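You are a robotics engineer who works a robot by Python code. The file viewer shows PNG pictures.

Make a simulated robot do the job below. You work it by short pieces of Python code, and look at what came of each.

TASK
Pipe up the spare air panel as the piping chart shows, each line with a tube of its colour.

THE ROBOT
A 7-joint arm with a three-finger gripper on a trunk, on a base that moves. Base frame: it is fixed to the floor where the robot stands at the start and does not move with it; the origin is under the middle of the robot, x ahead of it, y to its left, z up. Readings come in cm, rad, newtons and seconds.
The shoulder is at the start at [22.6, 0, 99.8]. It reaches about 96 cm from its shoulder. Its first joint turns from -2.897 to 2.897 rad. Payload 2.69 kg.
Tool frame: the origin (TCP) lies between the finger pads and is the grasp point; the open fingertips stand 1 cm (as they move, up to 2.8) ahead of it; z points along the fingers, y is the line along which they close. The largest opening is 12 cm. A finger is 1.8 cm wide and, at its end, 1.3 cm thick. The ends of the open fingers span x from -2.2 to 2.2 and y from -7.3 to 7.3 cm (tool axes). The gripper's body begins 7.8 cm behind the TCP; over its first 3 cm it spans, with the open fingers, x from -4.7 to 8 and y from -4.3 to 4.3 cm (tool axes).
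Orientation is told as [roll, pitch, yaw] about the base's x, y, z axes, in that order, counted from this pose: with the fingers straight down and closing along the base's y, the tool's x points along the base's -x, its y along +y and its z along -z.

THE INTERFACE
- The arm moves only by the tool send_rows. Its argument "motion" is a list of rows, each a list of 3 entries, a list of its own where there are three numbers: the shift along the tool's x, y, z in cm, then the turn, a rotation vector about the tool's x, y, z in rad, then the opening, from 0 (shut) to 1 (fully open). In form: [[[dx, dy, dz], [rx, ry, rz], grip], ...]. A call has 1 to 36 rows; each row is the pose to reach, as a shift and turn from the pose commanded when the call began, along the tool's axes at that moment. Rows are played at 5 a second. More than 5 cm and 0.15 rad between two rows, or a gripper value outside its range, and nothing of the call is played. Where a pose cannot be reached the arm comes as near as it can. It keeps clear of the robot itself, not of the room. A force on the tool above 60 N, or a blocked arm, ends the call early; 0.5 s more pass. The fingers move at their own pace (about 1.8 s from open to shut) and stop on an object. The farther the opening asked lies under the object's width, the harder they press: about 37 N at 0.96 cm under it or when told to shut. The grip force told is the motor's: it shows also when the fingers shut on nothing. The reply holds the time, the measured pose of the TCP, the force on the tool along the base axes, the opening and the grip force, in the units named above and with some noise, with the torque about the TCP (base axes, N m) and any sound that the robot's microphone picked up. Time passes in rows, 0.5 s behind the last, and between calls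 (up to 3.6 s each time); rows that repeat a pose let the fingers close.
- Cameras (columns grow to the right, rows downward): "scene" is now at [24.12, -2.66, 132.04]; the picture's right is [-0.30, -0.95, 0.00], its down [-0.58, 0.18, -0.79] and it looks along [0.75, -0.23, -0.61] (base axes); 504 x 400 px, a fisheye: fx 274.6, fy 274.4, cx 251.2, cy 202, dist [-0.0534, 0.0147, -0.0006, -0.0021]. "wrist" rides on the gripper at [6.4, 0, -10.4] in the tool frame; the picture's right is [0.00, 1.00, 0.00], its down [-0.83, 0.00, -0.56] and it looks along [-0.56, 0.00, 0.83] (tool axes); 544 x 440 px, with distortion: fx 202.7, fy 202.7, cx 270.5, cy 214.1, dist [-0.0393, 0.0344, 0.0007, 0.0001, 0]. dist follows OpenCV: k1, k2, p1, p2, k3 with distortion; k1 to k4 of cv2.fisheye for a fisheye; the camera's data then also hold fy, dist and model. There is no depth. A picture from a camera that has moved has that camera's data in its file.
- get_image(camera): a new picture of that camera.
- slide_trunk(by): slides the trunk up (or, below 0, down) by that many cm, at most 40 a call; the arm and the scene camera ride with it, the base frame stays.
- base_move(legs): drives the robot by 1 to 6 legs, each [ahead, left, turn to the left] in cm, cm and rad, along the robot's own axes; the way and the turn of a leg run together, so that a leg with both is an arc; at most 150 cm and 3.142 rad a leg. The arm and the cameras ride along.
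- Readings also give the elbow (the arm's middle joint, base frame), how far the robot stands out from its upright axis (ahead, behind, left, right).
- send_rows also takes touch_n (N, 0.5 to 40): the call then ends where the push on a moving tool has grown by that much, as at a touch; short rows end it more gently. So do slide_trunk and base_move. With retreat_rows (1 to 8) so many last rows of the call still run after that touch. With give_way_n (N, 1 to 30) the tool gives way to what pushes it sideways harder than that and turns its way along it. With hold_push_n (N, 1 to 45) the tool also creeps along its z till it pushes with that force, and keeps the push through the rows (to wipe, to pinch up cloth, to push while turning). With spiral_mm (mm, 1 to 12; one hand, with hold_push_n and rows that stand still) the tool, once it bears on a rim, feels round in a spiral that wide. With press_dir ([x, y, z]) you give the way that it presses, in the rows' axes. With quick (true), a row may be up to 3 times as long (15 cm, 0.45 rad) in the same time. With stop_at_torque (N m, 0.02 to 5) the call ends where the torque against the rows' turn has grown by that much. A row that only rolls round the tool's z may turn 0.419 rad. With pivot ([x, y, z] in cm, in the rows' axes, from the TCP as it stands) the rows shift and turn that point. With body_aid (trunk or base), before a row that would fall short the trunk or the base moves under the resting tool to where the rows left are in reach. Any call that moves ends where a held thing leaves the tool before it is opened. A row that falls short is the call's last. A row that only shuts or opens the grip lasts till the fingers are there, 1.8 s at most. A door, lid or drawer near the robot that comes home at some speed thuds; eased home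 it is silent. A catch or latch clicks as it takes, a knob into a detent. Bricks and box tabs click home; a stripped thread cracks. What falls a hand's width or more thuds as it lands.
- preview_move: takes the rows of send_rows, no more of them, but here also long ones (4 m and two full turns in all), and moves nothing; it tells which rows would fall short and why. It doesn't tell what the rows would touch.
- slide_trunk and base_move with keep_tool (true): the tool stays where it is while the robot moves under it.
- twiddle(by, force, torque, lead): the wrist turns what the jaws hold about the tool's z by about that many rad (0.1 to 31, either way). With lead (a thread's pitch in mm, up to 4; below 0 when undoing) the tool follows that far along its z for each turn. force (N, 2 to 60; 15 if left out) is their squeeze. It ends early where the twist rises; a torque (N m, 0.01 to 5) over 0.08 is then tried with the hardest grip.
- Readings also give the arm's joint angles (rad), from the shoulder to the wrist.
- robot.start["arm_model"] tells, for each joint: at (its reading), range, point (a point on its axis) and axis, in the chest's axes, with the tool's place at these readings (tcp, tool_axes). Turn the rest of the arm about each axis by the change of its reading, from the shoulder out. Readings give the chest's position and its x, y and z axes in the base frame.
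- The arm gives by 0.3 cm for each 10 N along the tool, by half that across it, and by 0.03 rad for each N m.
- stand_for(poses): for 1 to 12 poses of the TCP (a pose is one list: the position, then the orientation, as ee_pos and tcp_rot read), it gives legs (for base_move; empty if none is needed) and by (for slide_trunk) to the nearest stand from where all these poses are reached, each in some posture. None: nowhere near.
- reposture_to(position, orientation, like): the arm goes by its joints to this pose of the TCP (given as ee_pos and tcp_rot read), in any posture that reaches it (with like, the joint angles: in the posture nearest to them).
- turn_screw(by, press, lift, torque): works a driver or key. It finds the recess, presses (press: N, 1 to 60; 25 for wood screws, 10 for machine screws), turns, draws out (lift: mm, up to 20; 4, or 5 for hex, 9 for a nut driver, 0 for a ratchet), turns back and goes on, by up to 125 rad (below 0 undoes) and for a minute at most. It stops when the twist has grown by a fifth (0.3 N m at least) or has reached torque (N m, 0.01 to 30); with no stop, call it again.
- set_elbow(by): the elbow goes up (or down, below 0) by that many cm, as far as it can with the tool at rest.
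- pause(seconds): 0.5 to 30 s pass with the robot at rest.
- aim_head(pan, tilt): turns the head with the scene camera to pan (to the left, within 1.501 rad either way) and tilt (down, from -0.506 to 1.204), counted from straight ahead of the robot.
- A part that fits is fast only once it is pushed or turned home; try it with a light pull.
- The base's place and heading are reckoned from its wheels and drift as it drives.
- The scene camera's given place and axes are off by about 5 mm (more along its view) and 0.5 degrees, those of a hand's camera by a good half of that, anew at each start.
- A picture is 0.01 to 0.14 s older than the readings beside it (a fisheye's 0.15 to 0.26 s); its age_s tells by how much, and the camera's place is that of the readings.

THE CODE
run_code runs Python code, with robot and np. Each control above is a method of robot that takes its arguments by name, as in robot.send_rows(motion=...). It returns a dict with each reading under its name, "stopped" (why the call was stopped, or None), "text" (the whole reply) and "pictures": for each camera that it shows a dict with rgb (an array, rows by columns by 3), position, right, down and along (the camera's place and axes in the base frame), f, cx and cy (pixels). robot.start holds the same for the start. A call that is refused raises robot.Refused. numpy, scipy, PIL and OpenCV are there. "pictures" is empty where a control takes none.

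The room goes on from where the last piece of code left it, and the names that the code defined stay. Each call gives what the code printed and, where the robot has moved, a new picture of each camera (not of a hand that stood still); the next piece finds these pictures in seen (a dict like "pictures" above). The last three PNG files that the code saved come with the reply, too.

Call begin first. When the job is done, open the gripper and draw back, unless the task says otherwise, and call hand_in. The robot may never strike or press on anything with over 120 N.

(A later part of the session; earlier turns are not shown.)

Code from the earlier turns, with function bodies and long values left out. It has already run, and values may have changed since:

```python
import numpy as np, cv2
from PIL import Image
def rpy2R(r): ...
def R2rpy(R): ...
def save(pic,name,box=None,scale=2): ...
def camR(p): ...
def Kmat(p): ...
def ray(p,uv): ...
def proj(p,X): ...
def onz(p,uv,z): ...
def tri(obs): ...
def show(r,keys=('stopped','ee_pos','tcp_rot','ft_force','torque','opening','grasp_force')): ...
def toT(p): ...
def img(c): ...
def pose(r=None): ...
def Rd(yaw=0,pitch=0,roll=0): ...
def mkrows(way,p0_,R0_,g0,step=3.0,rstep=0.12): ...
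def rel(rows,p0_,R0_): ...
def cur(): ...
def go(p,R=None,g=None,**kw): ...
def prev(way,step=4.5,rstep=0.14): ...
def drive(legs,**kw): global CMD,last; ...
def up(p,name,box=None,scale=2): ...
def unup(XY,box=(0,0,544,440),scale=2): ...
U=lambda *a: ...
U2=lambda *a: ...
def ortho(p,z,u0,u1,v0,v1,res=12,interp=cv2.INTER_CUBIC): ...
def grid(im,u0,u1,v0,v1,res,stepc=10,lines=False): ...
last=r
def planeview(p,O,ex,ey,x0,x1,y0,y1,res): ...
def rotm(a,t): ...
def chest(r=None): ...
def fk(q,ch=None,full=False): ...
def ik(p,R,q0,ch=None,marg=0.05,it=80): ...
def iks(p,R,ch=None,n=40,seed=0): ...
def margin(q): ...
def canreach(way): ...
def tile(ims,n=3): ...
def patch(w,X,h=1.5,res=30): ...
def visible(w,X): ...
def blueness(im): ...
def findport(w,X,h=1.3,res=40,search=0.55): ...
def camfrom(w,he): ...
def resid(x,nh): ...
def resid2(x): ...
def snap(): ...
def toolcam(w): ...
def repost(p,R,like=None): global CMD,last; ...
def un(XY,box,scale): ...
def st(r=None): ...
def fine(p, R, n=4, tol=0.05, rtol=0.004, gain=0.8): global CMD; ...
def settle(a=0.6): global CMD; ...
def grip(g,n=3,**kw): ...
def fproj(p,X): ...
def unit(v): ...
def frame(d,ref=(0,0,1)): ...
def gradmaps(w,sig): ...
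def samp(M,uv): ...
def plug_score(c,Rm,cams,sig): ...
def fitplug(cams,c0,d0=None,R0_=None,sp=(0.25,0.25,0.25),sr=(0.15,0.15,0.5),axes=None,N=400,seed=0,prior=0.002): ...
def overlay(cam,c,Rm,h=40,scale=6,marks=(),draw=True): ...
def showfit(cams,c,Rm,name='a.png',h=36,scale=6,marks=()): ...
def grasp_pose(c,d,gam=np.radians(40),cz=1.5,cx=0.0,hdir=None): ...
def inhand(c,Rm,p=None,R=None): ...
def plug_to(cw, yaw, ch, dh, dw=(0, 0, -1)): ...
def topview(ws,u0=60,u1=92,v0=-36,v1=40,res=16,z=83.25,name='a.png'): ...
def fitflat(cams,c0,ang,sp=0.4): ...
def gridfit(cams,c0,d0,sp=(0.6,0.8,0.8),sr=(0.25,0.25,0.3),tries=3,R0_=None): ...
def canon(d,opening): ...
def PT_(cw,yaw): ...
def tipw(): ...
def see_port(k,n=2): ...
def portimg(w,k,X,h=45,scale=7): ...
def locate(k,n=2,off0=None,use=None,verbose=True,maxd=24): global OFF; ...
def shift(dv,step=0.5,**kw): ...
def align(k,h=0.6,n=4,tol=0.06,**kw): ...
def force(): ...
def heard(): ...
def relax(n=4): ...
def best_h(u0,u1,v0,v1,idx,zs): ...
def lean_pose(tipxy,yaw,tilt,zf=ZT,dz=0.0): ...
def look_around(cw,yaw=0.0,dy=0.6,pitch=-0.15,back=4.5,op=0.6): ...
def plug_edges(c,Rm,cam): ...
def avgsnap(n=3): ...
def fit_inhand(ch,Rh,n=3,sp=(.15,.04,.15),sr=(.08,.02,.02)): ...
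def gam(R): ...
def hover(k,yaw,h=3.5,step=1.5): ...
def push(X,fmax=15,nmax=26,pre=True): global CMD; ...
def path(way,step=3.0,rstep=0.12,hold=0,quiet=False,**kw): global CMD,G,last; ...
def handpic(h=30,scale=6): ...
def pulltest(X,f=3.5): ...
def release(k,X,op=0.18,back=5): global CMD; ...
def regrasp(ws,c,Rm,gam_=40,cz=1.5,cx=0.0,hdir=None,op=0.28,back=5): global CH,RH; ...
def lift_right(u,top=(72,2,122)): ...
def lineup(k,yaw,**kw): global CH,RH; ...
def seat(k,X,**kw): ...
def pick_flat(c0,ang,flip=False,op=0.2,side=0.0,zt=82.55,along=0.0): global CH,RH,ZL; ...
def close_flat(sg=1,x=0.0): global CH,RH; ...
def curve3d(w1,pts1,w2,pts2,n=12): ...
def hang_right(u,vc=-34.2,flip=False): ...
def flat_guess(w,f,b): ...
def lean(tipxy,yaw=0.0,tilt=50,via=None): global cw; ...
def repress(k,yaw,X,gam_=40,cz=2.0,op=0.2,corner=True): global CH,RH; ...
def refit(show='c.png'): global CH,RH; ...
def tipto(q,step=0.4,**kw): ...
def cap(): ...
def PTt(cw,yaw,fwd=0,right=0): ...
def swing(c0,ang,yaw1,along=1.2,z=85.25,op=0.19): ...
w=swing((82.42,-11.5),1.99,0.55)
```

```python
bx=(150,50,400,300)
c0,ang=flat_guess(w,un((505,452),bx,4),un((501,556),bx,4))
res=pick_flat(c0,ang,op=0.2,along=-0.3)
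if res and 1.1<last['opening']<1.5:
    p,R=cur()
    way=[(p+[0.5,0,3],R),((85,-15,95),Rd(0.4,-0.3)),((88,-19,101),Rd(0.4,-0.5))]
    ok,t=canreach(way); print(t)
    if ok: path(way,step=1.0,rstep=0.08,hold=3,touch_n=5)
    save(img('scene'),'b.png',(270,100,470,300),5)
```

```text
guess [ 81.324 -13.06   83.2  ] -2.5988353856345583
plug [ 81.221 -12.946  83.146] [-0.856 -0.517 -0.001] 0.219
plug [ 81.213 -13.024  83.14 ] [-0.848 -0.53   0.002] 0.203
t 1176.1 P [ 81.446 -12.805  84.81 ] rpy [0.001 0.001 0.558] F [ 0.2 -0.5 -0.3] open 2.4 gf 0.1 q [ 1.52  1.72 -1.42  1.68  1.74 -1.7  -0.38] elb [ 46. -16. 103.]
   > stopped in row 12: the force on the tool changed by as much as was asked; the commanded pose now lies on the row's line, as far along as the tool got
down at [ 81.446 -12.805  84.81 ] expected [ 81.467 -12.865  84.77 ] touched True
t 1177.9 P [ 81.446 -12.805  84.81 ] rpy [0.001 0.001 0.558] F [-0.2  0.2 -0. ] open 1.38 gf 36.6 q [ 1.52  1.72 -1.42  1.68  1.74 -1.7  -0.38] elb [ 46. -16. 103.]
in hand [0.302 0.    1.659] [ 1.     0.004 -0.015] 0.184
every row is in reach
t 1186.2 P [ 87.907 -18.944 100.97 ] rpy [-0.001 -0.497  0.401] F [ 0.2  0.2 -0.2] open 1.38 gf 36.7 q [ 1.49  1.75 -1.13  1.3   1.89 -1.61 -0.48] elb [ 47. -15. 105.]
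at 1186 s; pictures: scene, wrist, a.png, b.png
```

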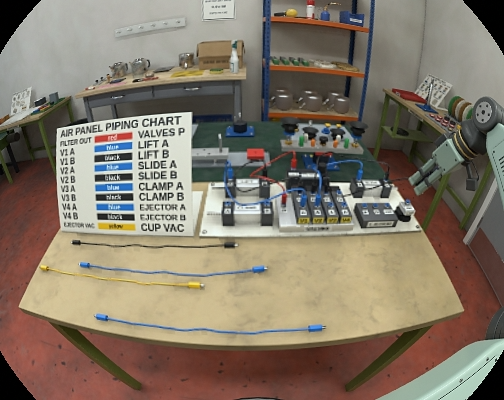

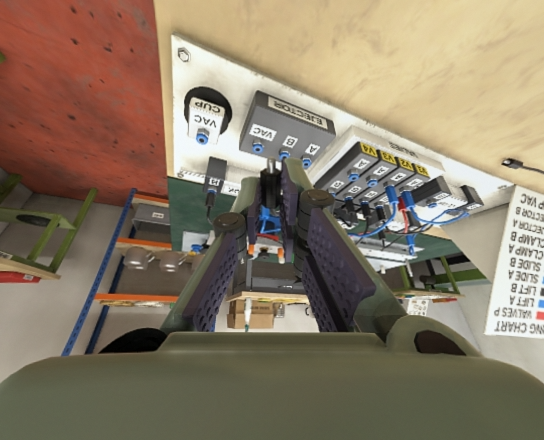

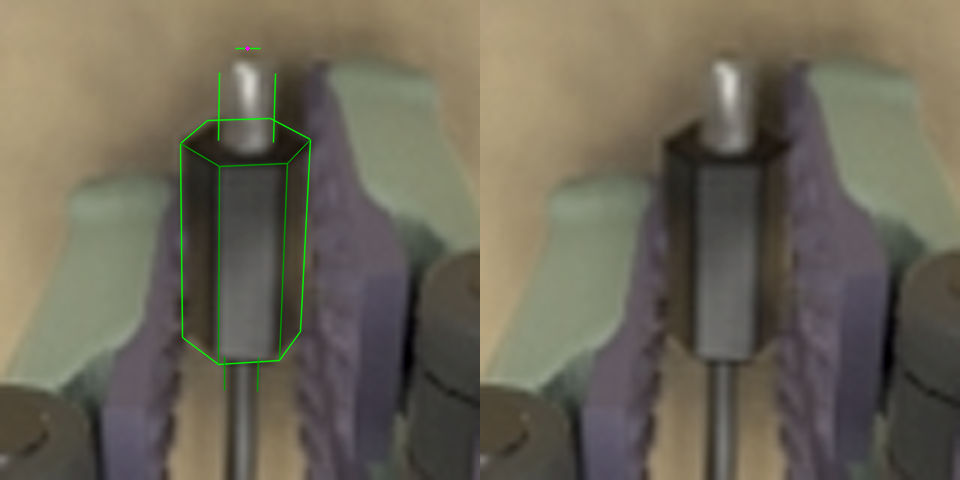

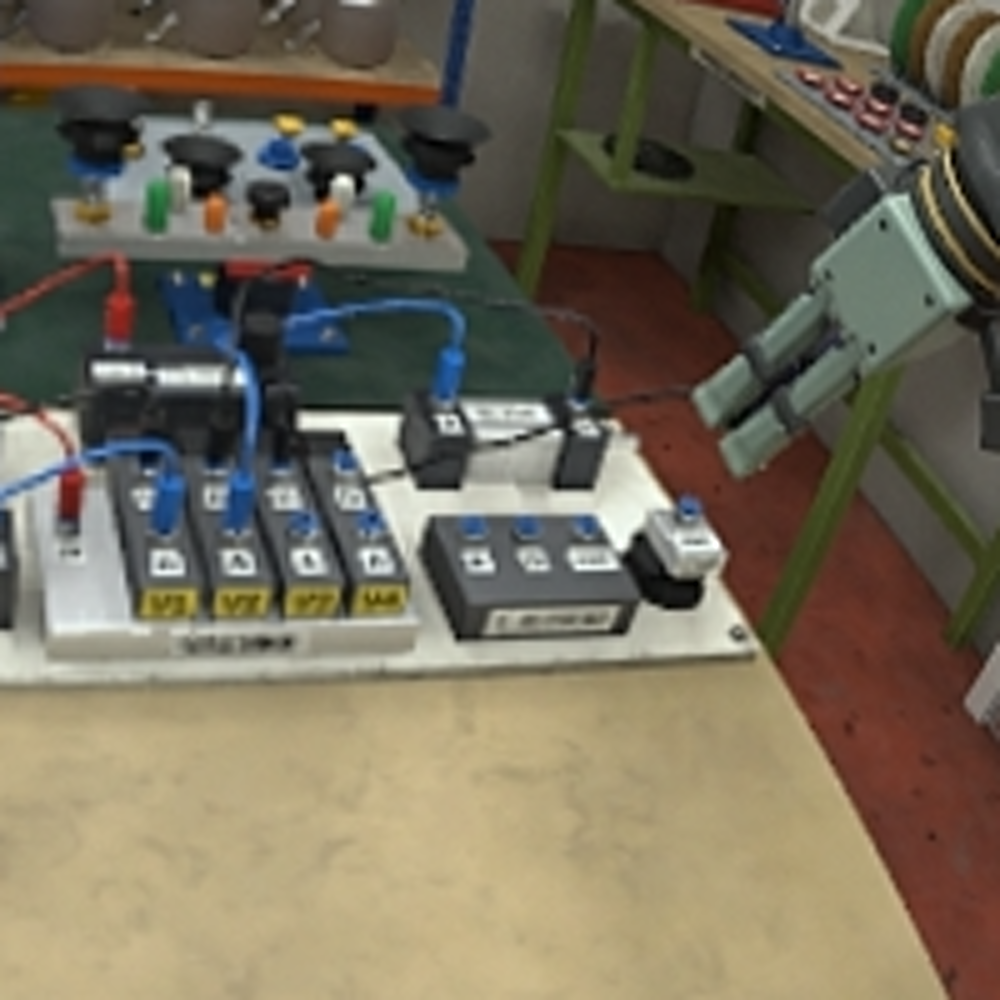

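```python
out=lean((87.2,-16.5),0.25,via=[((88.5,-17.5,93),Rd(0.25,-0.8))])
if out: ws,c,Rm=out
```

```text
t 1197.1 P [ 87.353 -16.464  85.44 ] rpy [-0.007 -0.876  0.256] F [ 0.3 -1.2  0.8] open 1.38 gf 37.2 q [ 1.78  1.28 -1.24  1.81  1.62 -1.11 -0.33] elb [ 36. -15.  88.]
   > stopped in row 9: the force on the tool changed by as much as was asked; the commanded pose now lies on the row's line, as far along as the tool got
set at [ 87.353 -16.464  85.44 ] planned [ 87.363 -16.466  85.625] True
leaning [ 88.651 -16.195  83.953] [-0.663 -0.269 -0.699] incl 44.0 0.226 tip z 82.32587526300628
at 1206 s; pictures: scene, wrist, b.png, c.png
```

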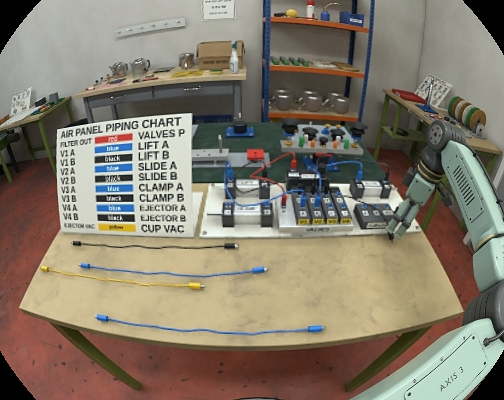

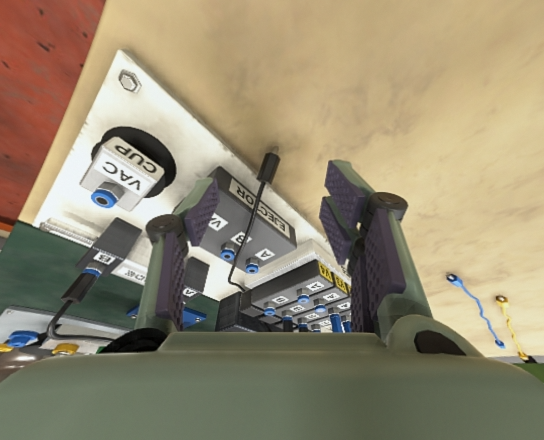

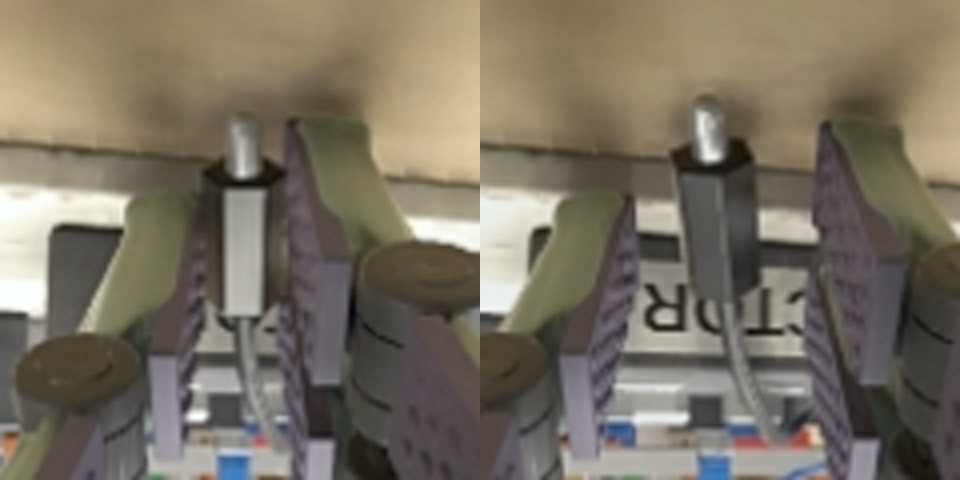

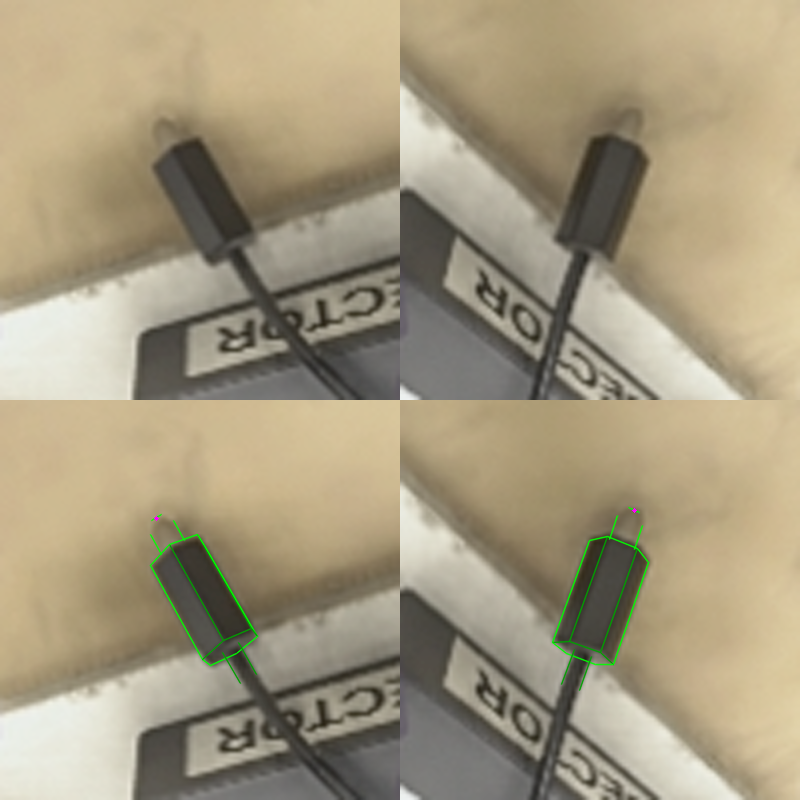

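```python
ok=regrasp(ws,c,Rm,gam_=46,cx=0.05,cz=1.8,op=0.2,back=4.5); print(ok)
if ok:
    p,R=cur()
    way=[(p+[-0.5,0,4],R),PT_((90,-14,98),0.3),PT_((92,-7,112),0.2),PT_((93,2,116),0.1)]
    ok,t=canreach(way); print(t)
    if ok:
        path(way[:3],step=1.3,rstep=0.08,hold=2,touch_n=5); s1=img('scene')
        if not last['stopped']: path(way[3:],step=1.3,rstep=0.08,hold=2,touch_n=5)
        s2=img('scene')
        Image.fromarray(np.concatenate([cv2.resize(s['rgb'][60:260,240:440],None,fx=4,fy=4,interpolation=cv2.INTER_CUBIC) for s in(s1,s2)],1)).save('b.png')
```

```text
refit [ 88.624 -16.125  83.959] [-0.027  0.071  0.006] [-0.664 -0.268 -0.698] 0.23
t 1209.3 P [ 88.681 -16.151  85.73 ] rpy [ 0.001 -0.006  0.383] F [-0.1  0.9  0.4] open 2.43 gf 0.2 q [ 1.31  1.72 -1.44  1.33  1.7  -1.73 -0.35] elb [ 53. -14. 103.]
before closing [0.054 0.045 1.771] [ 0.721 -0.001  0.693]
t 1210.9 P [ 88.685 -16.161  85.73 ] rpy [ 0.001 -0.006  0.383] F [ 0.1  0.  -0. ] open 1.36 gf 37.1 q [ 1.31  1.72 -1.44  1.33  1.7  -1.73 -0.35] elb [ 53. -14. 103.]
in hand [0.008 0.005 2.002] 50.4 0.199
True
every row is in reach
t 1223.2 P [ 90.327  -7.235 113.6  ] rpy [ 0.019 -0.88   0.19 ] F [ 0.   0.3 -0.5] open 1.36 gf 37.6 q [ 1.54  1.77 -0.91  1.64  1.83 -1.32  0.06] elb [ 45. -15. 106.]
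t 1227.8 P [ 91.363   1.806 117.43 ] rpy [ 0.019 -0.876  0.094] F [-0.1 -0.1 -0.1] open 1.36 gf 37.1 q [ 1.45  1.92 -0.87  1.72  1.76 -1.34  0.39] elb [ 47. -13. 111.]
at 1228 s; pictures: scene, wrist, a.png, b.png
```

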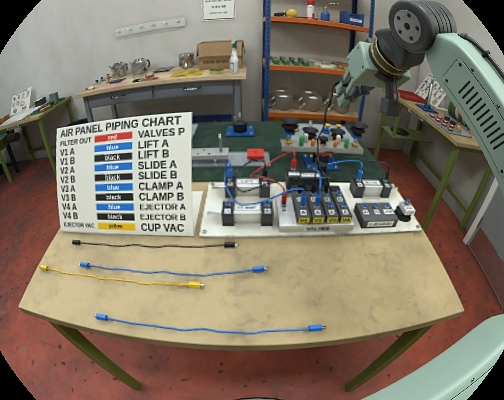

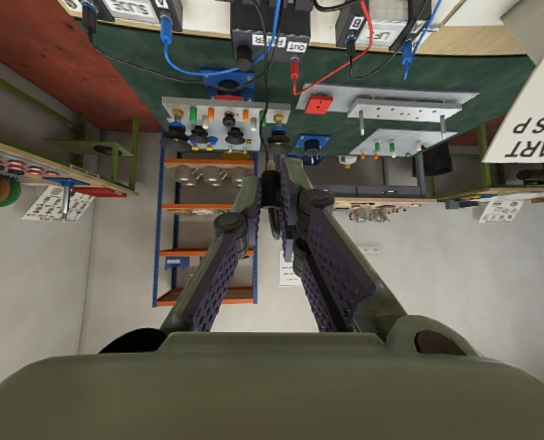

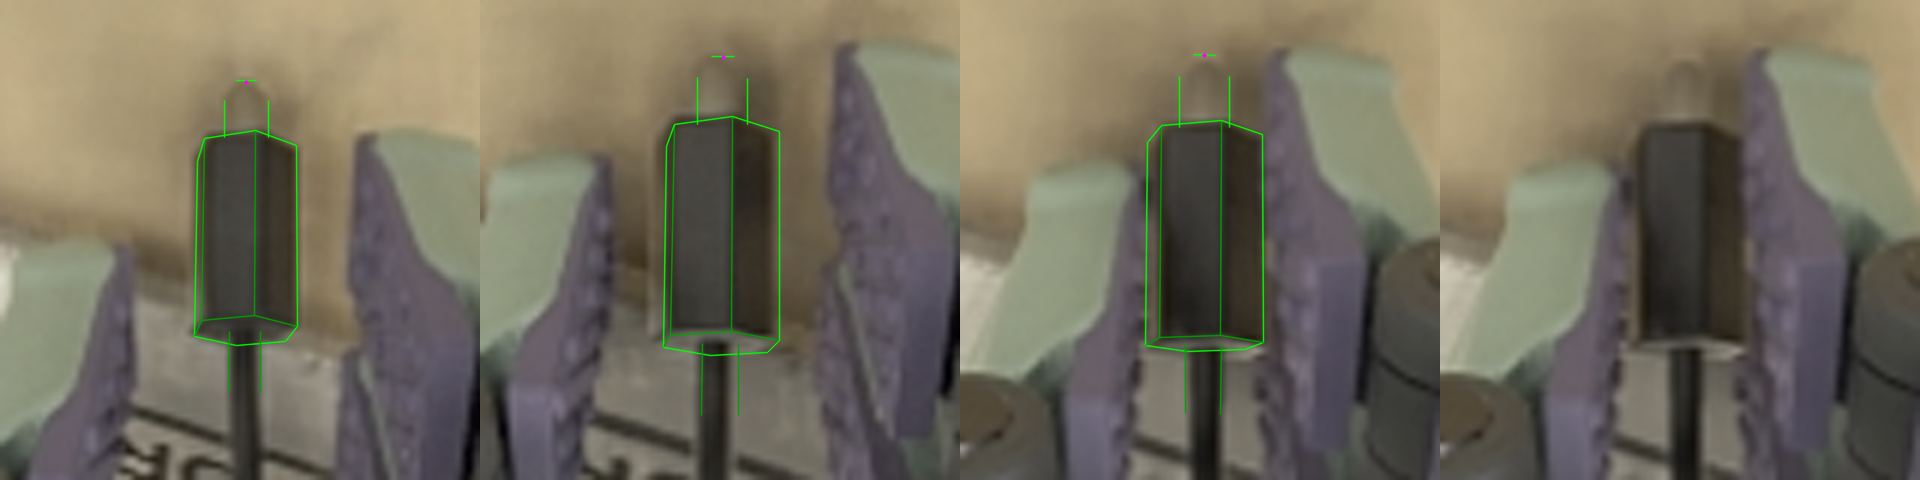

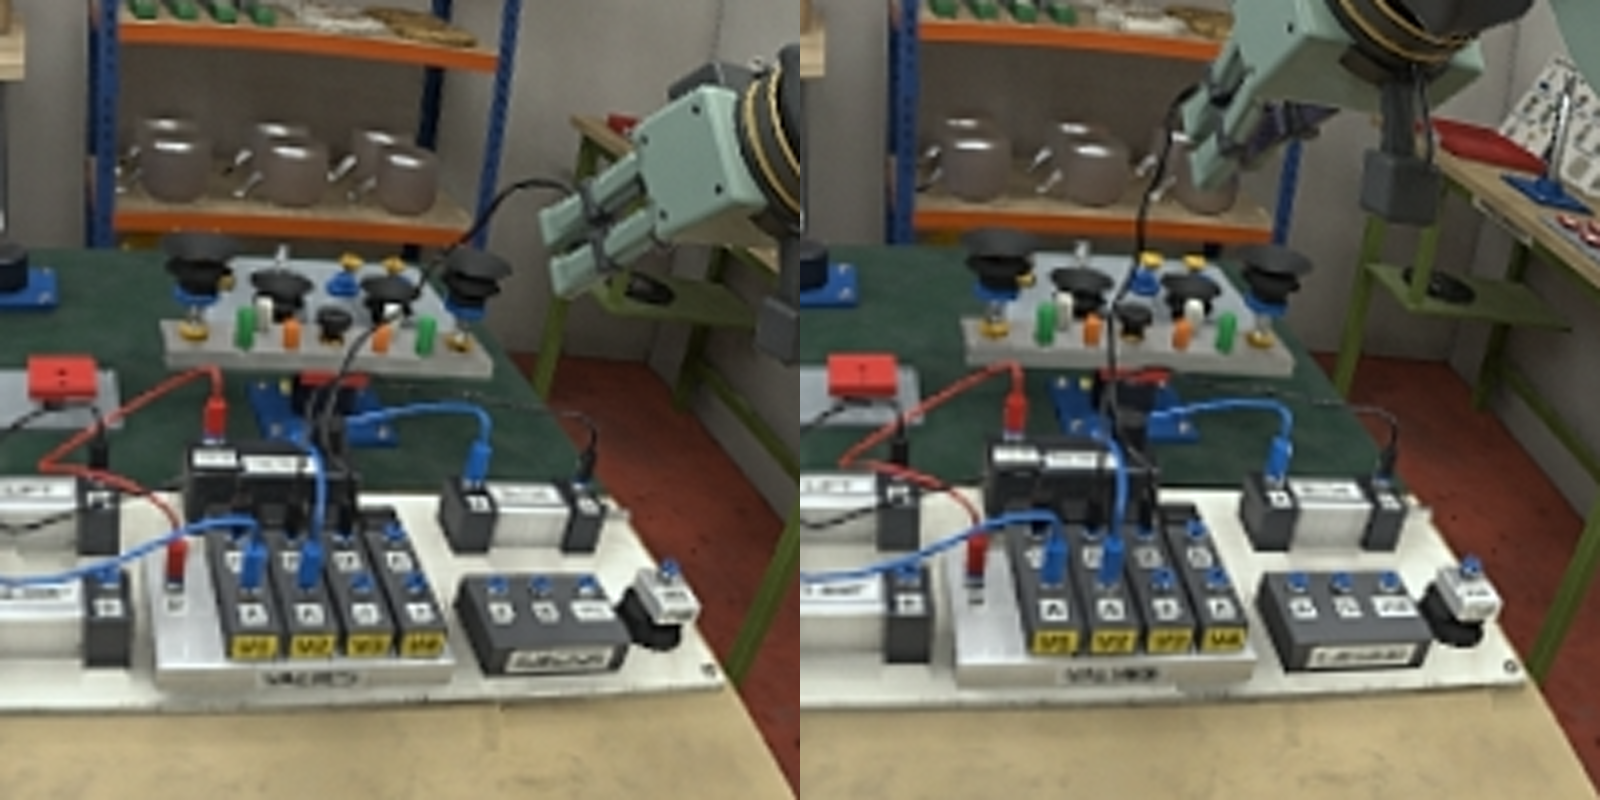

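```python
way=[PT_((94,12,110),0.1),PT_((92,16.3,100),0.05),PT_((91,16.3,95.5),0.05)]
ok,t=canreach(way); print(t)
if ok: path(way,step=1.2,rstep=0.08,hold=2,touch_n=5); settle()
refit()
w=snap(); save(w,'b.png',(120,20,420,280),4)
s=img('scene'); save(s,'a.png',(190,120,390,280),5)
```

```text
every row is in reach
t 1239.3 P [89.348 16.338 96.96 ] rpy [ 0.02  -0.877  0.039] F [-0.1  0.  -0.5] open 1.36 gf 37.7 q [ 1.37  1.8  -1.18  2.34  1.26 -1.21  1.09] elb [ 50. -14. 107.]
[([-0.08, 0.0, 2.19], 49.2, 0.227), ([-0.09, 0.0, 2.2], 49.7, 0.227), ([-0.0, 0.02, 2.15], 58.2, 0.234)] was [0.008 0.005 2.002] 50.4
at 1239 s; pictures: scene, wrist, c.png, b.png, a.png
```

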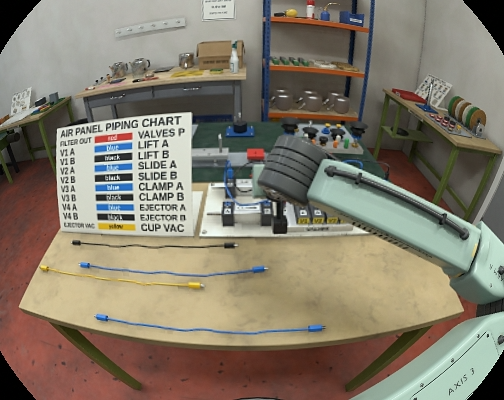

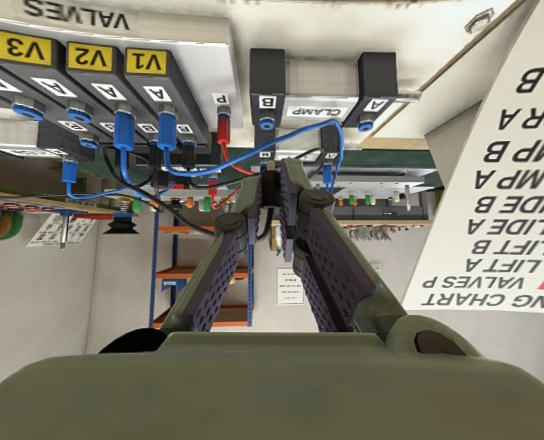

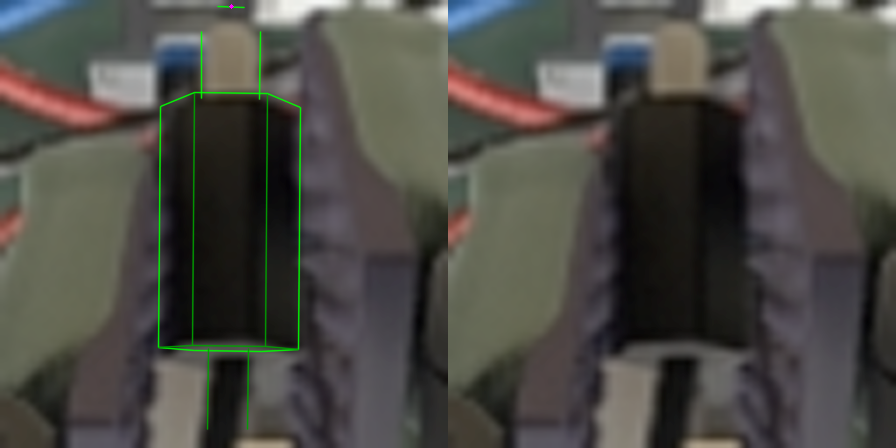

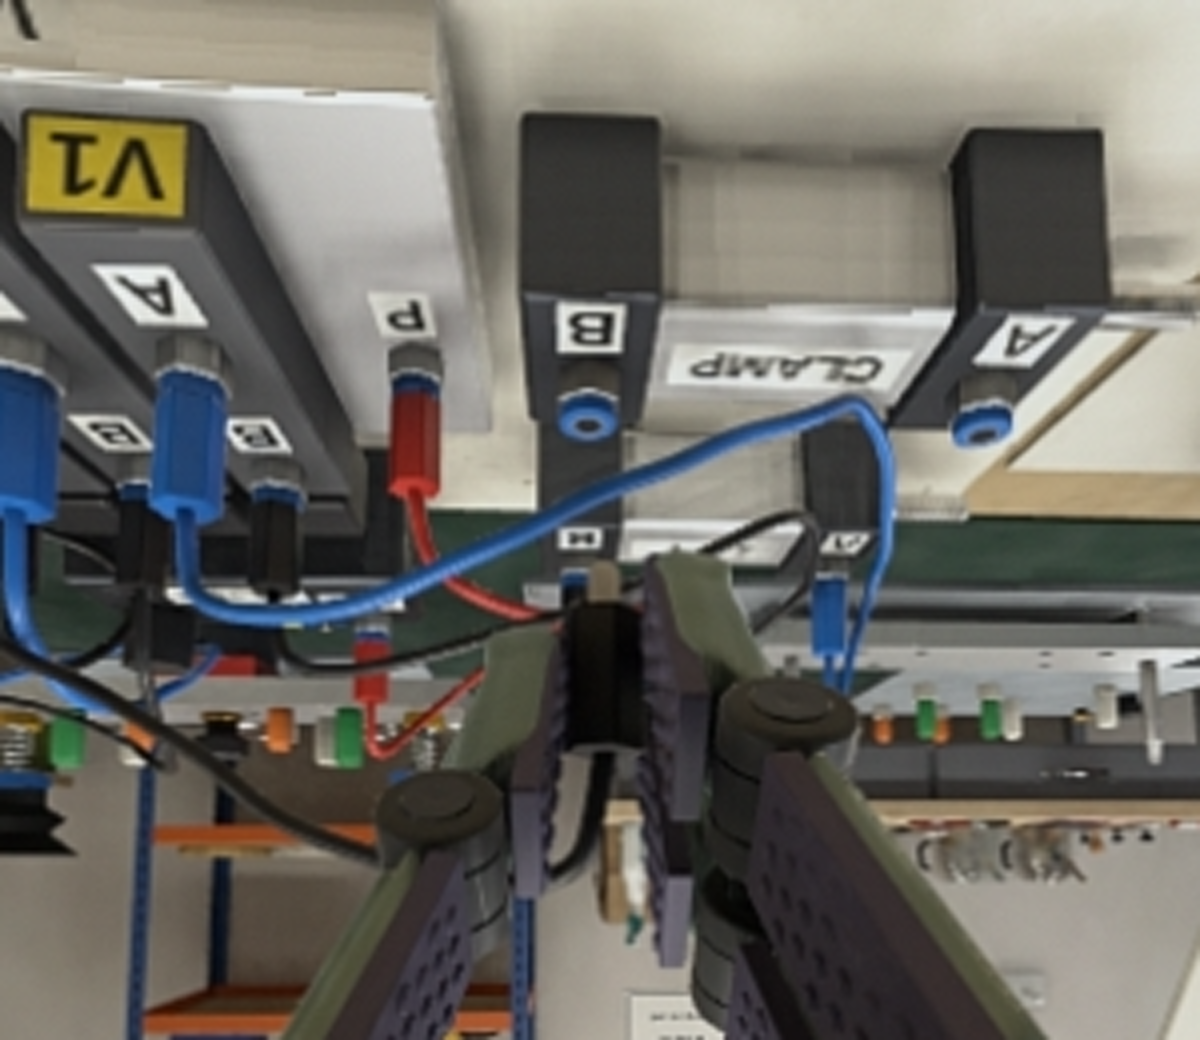

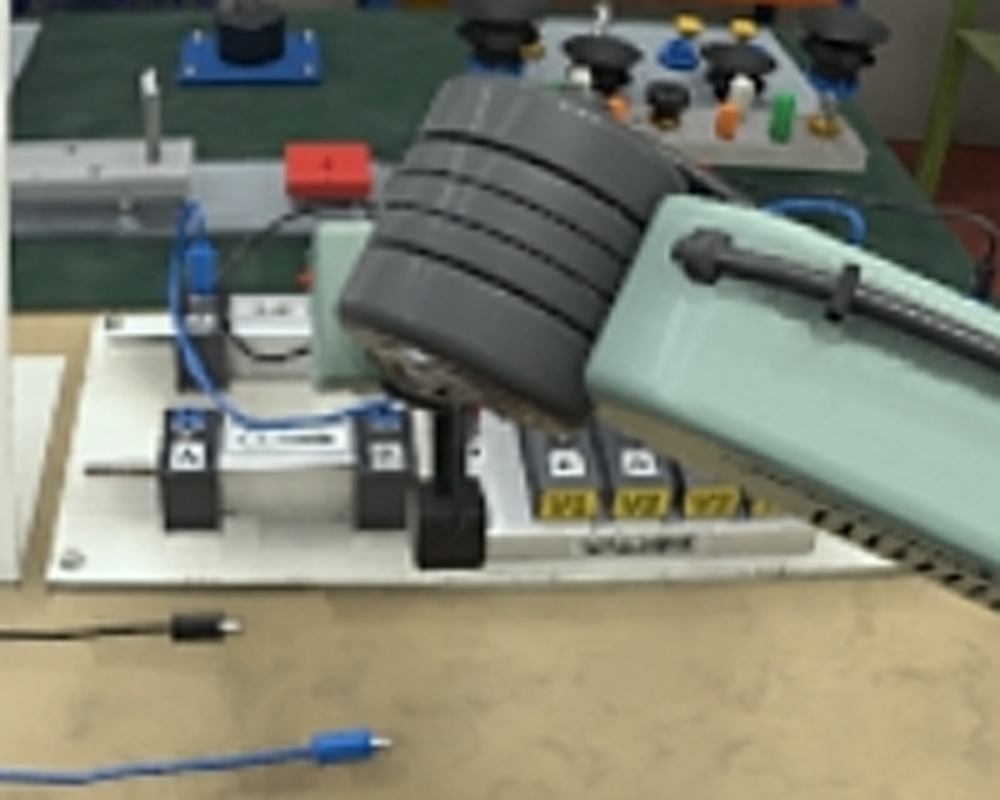

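```python
CH=np.array([-0.06,0.0,2.14]); g=np.radians(49.8); RH=canon((np.sin(g),0,np.cos(g)),last['opening'])
wA=w
go((92,16.3,101),Rd(0.05,-0.35),step=1.2,rstep=0.08,hold=2,touch_n=5); settle(); wB=snap(); save(wB,'b.png',(120,20,420,280),4)
```

```text
t 1241.9 P [ 92.023  16.185 101.15 ] rpy [-0.002 -0.355  0.054] F [-0.2  0.3 -0.2] open 1.36 gf 37.2 q [ 1.07  1.94 -1.16  1.79  1.78 -1.61  0.77] elb [ 59.  -8. 111.]
at 1242 s; pictures: scene, wrist, b.png
```

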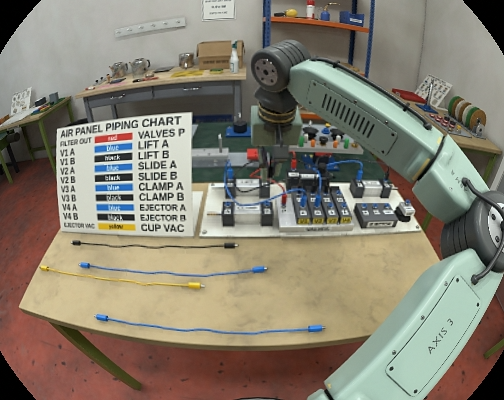

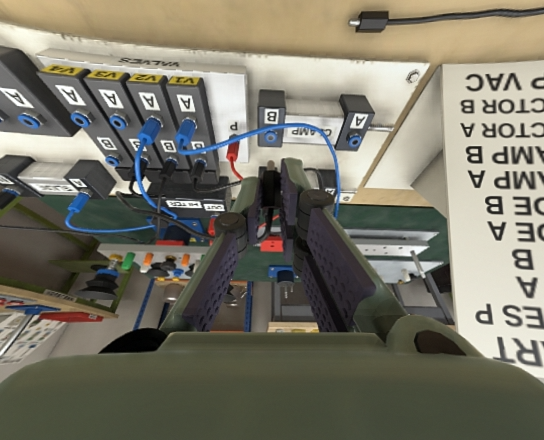

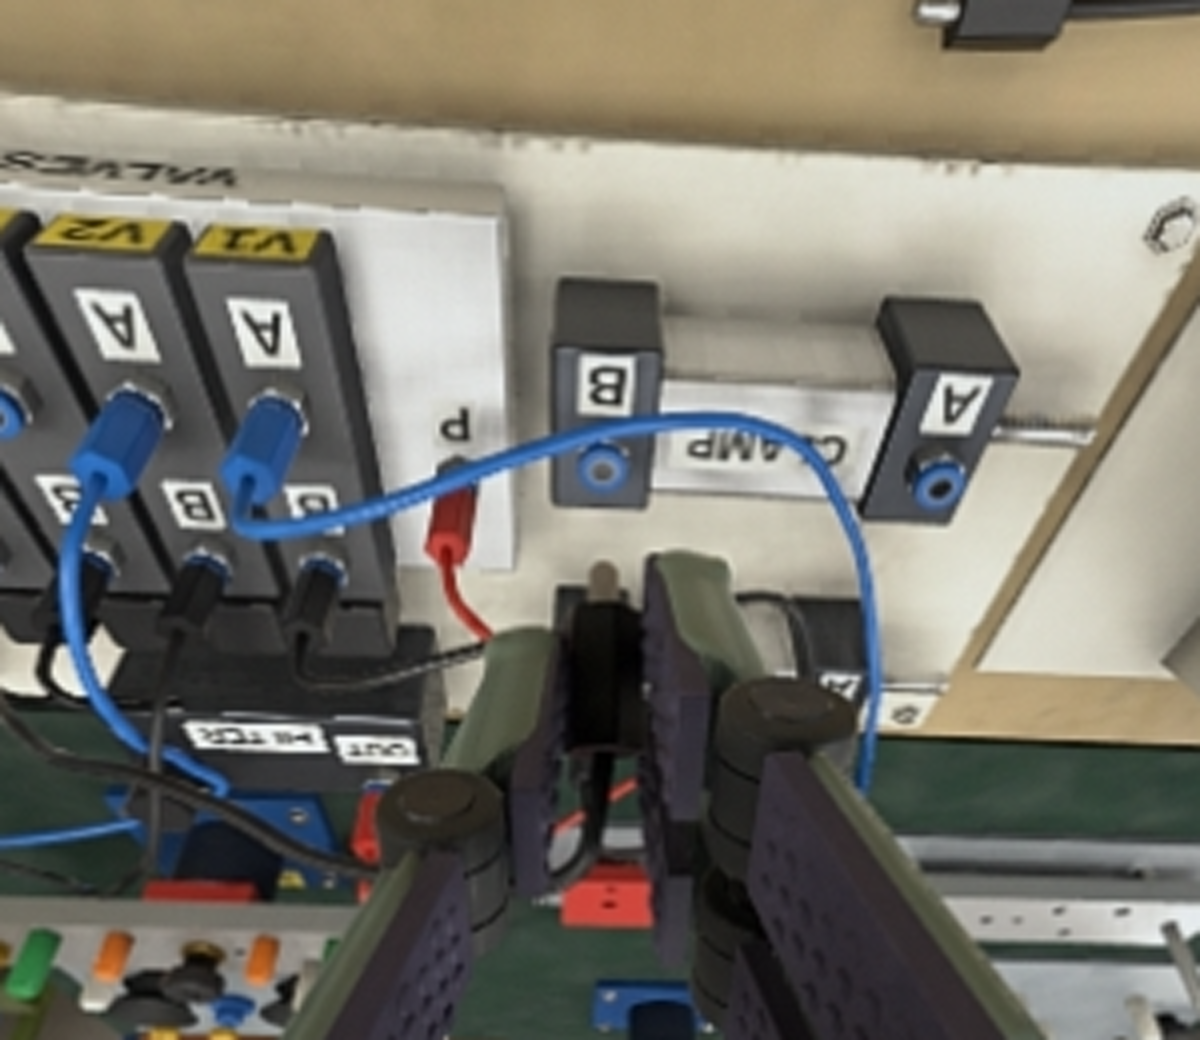

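```python
d1=ray(wA,(266.3,143)); d2=ray(wB,(270.5,128)); A=np.c_[d1[[0,2]],-d2[[0,2]]]; tt=np.linalg.solve(A,(wB['position']-wA['position'])[[0,2]]); print(wA['position']+d1*tt[0])
go(*PT_((95.5,16.3,98),0.05),step=1.2,rstep=0.08,touch_n=5,quiet=True)
OFF=np.array([-0.42,0.0,-0.15]); hover('CLB',0.05)
w=avgsnap(3); save(w,'b.png',(170,60,370,260),5)
```

```text
[92.904 16.268 91.369]
t 1244.8 P [93.39  16.373 95.94 ] rpy [ 0.01  -0.867  0.046] F [-0.4 -0.1 -0.5] open 1.36 gf 37.2 q [ 1.27  1.76 -1.24  2.23  1.2  -1.22  1.05] elb [ 54. -13. 105.]
at 1245 s; pictures: scene, wrist, b.png
```

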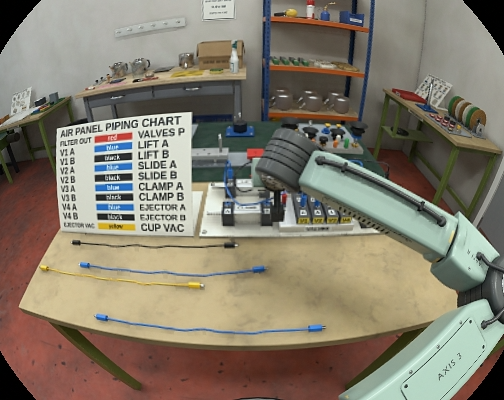

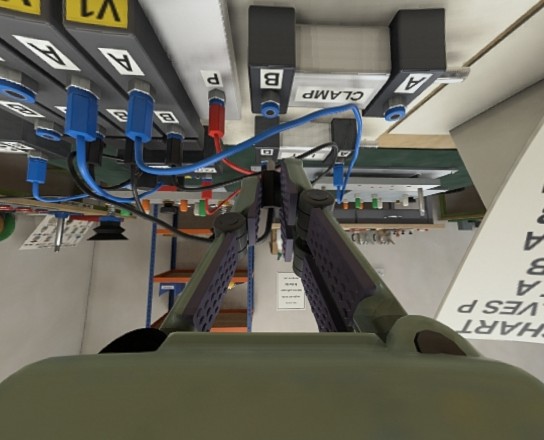

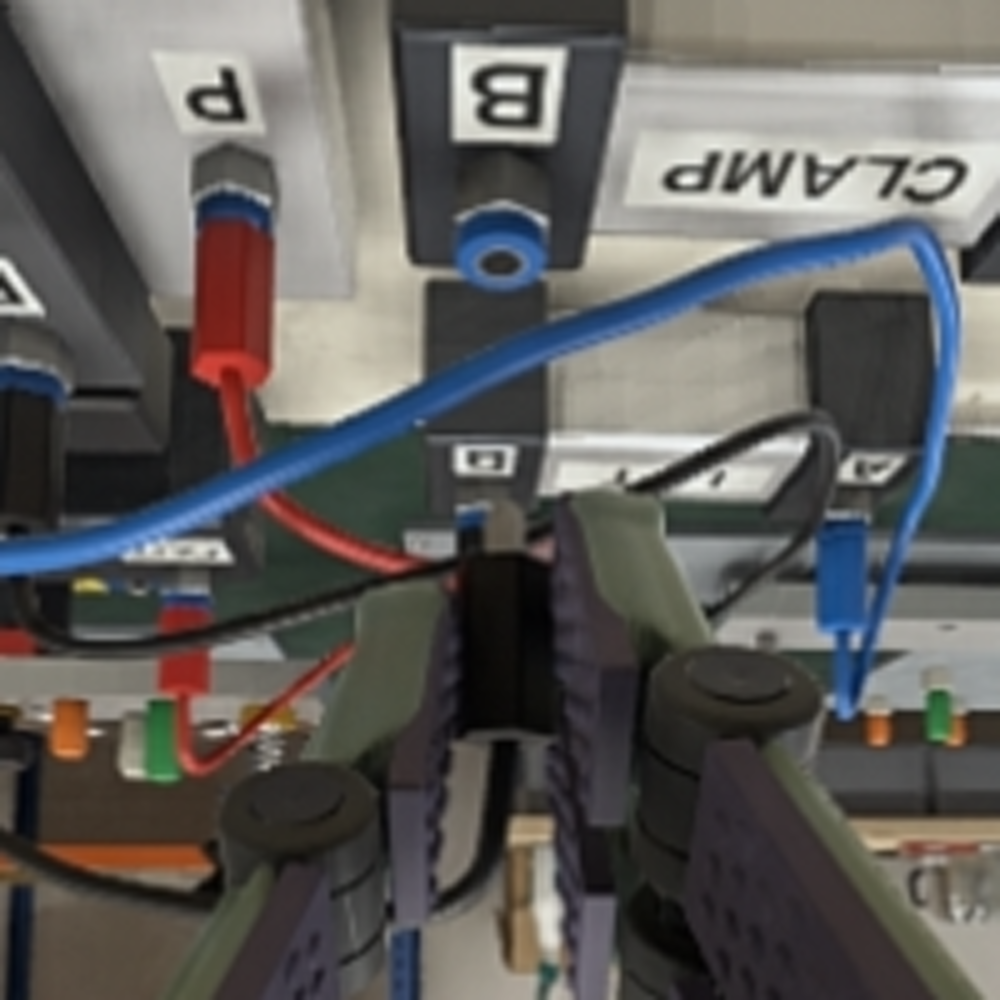

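```python
X=lineup('CLB',0.05); print(X,CH,RH[:,2],gam(RH))
```

```text
off [-0.469  0.078 -0.234] rot [-0.004  0.     0.005] sd [0.024 0.015 0.02 ] {'V3A': [-0.0, -0.0], 'CLA': [-0.0, 0.0], 'CLB': [0.0, 0.0]}
in hand [-0.066  0.023  2.145] 49.5 0.233 was [-0.06  0.    2.14] 49.8
off [-0.435 -0.025 -0.169] rot [-0.004 -0.     0.002] sd [0.069 0.016 0.038] {'CLA': [-0.0, 0.1], 'CLB': [0.0, -0.0]}
  tip error [-0.055  0.037 -0.035]
off [-0.447 -0.054 -0.202] rot [0. 0. 0.] sd [0.273 0.023 0.124] {'CLB': [0.0, 0.0]}
  tip error [-0.022  0.023  0.071] axis [ 0.001  0.006 -1.   ]
[95.142 16.288 88.793] [-0.063  0.012  2.143] [ 0.762 -0.001  0.648] 49.6
at 1247 s; pictures: scene, wrist, a.png
```

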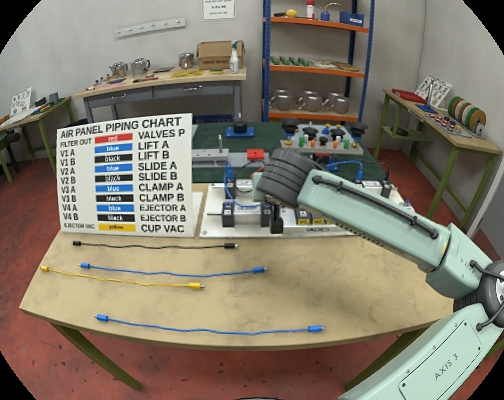

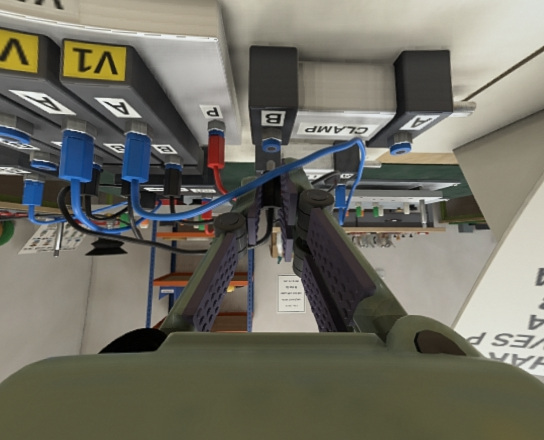

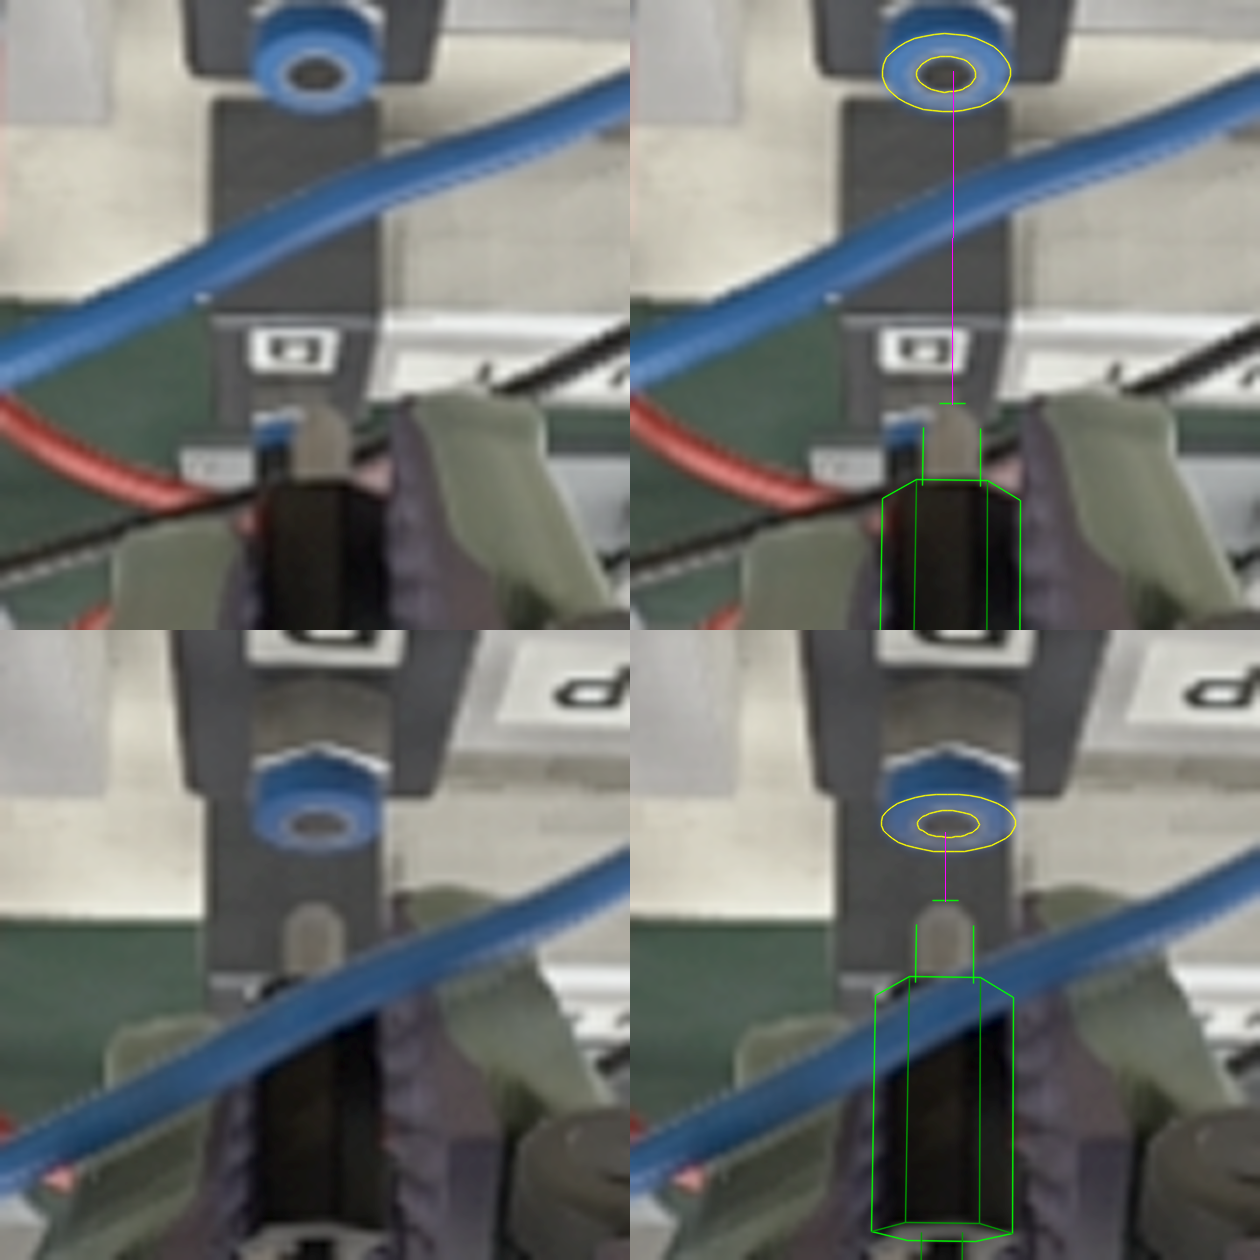

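```python
ok=seat('CLB',X,op=0.17)
if ok:
    p,R=cur()
    path([(p+[-5,0,6],R),((84,10,104),Rd(0,-0.3),0.6)],step=2,hold=2); settle()
    w=snap(); save(w,'b.png',None,2)
```

```text
0 [-0.004  0.044 -0.021] [ 0.1  0.1 -0.4] 1.36 []
1 [ 0.114 -0.038 -0.221] [ 0.2 -0.3 -0.2] 1.36 []
2 [ 0.146 -0.028 -0.138] [ 0.5 -0.2  1.8] 1.36 []
3 [ 0.149 -0.027 -0.156] [ 0.4 -0.4  6.4] 1.36 []
4 [ 0.146 -0.02  -0.162] [0.8 0.1 8.2] 1.36 []
5 [ 0.146 -0.021 -0.171] [-1.4 -0.3 12.1] 1.36 []
on the rim?
snapped False
at 1254 s; pictures: scene, wrist, a.png
```

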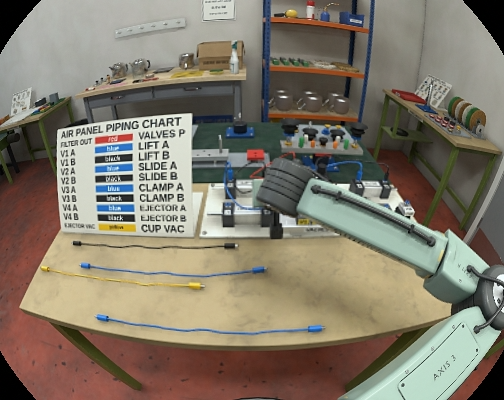

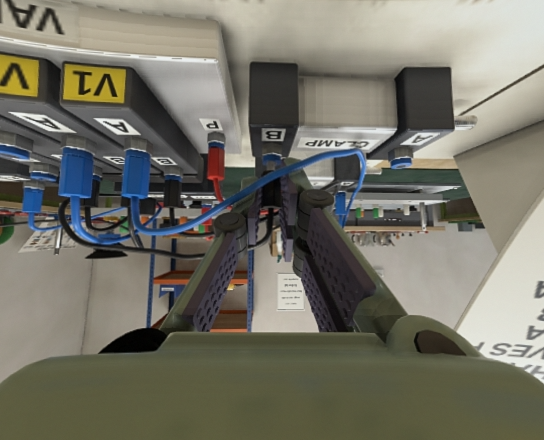

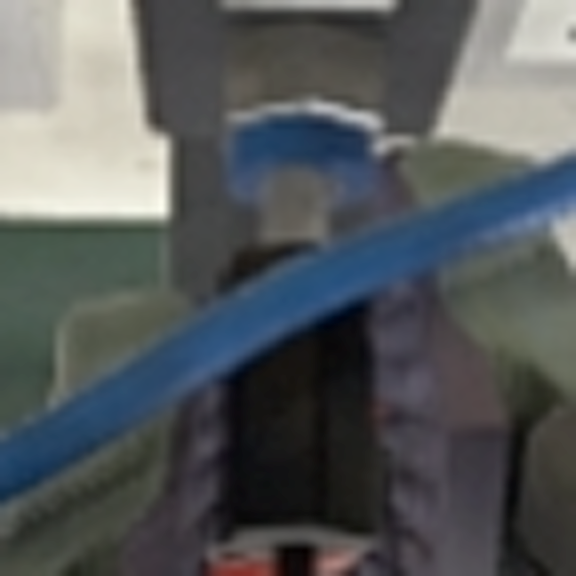

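```python
shift((0,0,0.5),step=0.25,hold=2,quiet=True); print(force(),tipw()[0]-X)
tipto(X+[0.36,0.03,0.45]); settle(); print(tipw()[0]-X)
Image.fromarray(handpic(36,8)).save('c.png')
ok=seat('CLB',X,op=0.17)
if ok:
    p,R=cur()
    path([(p+[-5,0,6],R),((84,10,104),Rd(0,-0.3),0.6)],step=2,hold=2); settle()
    w=snap(); save(w,'b.png',None,2)
```

```text
[0.965 0.362 2.85 ] [ 0.159 -0.018 -0.144]
[ 0.297 -0.03   0.116]
0 [0.361 0.136 0.186] [ 0.   0.1 -0. ] 1.36 []
1 [ 0.212  0.238 -0.114] [ 0.2 -0.5 -0.3] 1.36 []
2 [ 0.336  0.115 -0.194] [0.2 0.3 0.1] 1.36 []
3 [ 0.429  0.06  -0.389] [ 1.3 -2.1  1.9] 1.36 []
4 [ 0.432  0.188 -0.606] [ 0.5 -1.1  3.2] 1.36 []
5 [ 0.311  0.228 -0.661] [0.9 0.5 5. ] 1.36 []
6 [ 0.316  0.233 -0.713] [-1.1  0.3  6.4] 1.36 []
7 [ 0.234  0.078 -0.869] [-1.4 -0.   8.9] 1.36 []
8 [ 0.372  0.039 -0.897] [ 1.6  0.3 11.6] 1.36 []
9 [ 0.389  0.115 -1.031] [ 2.5  0.  10.3] 1.36 []
10 [ 0.289  0.12  -1.237] [-0.3 -0.2  9.9] 1.36 ['heard: snap']
11 [ 0.296  0.113 -1.244] [-0.8 -0.1 12.3] 1.36 []
12 [ 0.302  0.118 -1.24 ] [-0.9  0.  15.7] 1.36 []
snapped True
pull [-1.1  0.2 -6.3] moved [0.145 0.075 0.046] []
holds True
relaxed [-1.4  0.  -0.4]
t 1277.0 P [90.021 16.078 94.27 ] rpy [-0.004 -0.868  0.056] F [-0.1  0.4  0.5] open 1.99 gf 0.0 q [ 1.34  1.72 -1.24  2.35  1.16 -1.24  1.09] elb [ 52. -14. 104.]
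t 1279.6 P [ 84.041   9.949 103.91 ] rpy [ 0.001 -0.3   -0.006] F [-0.2 -0.2  0. ] open 7.21 gf 0.0 q [ 1.32  1.96 -1.01  1.89  1.93 -1.71  0.74] elb [ 52. -11. 112.]
at 1280 s; pictures: scene, wrist, c.png, a.png, b.png
```

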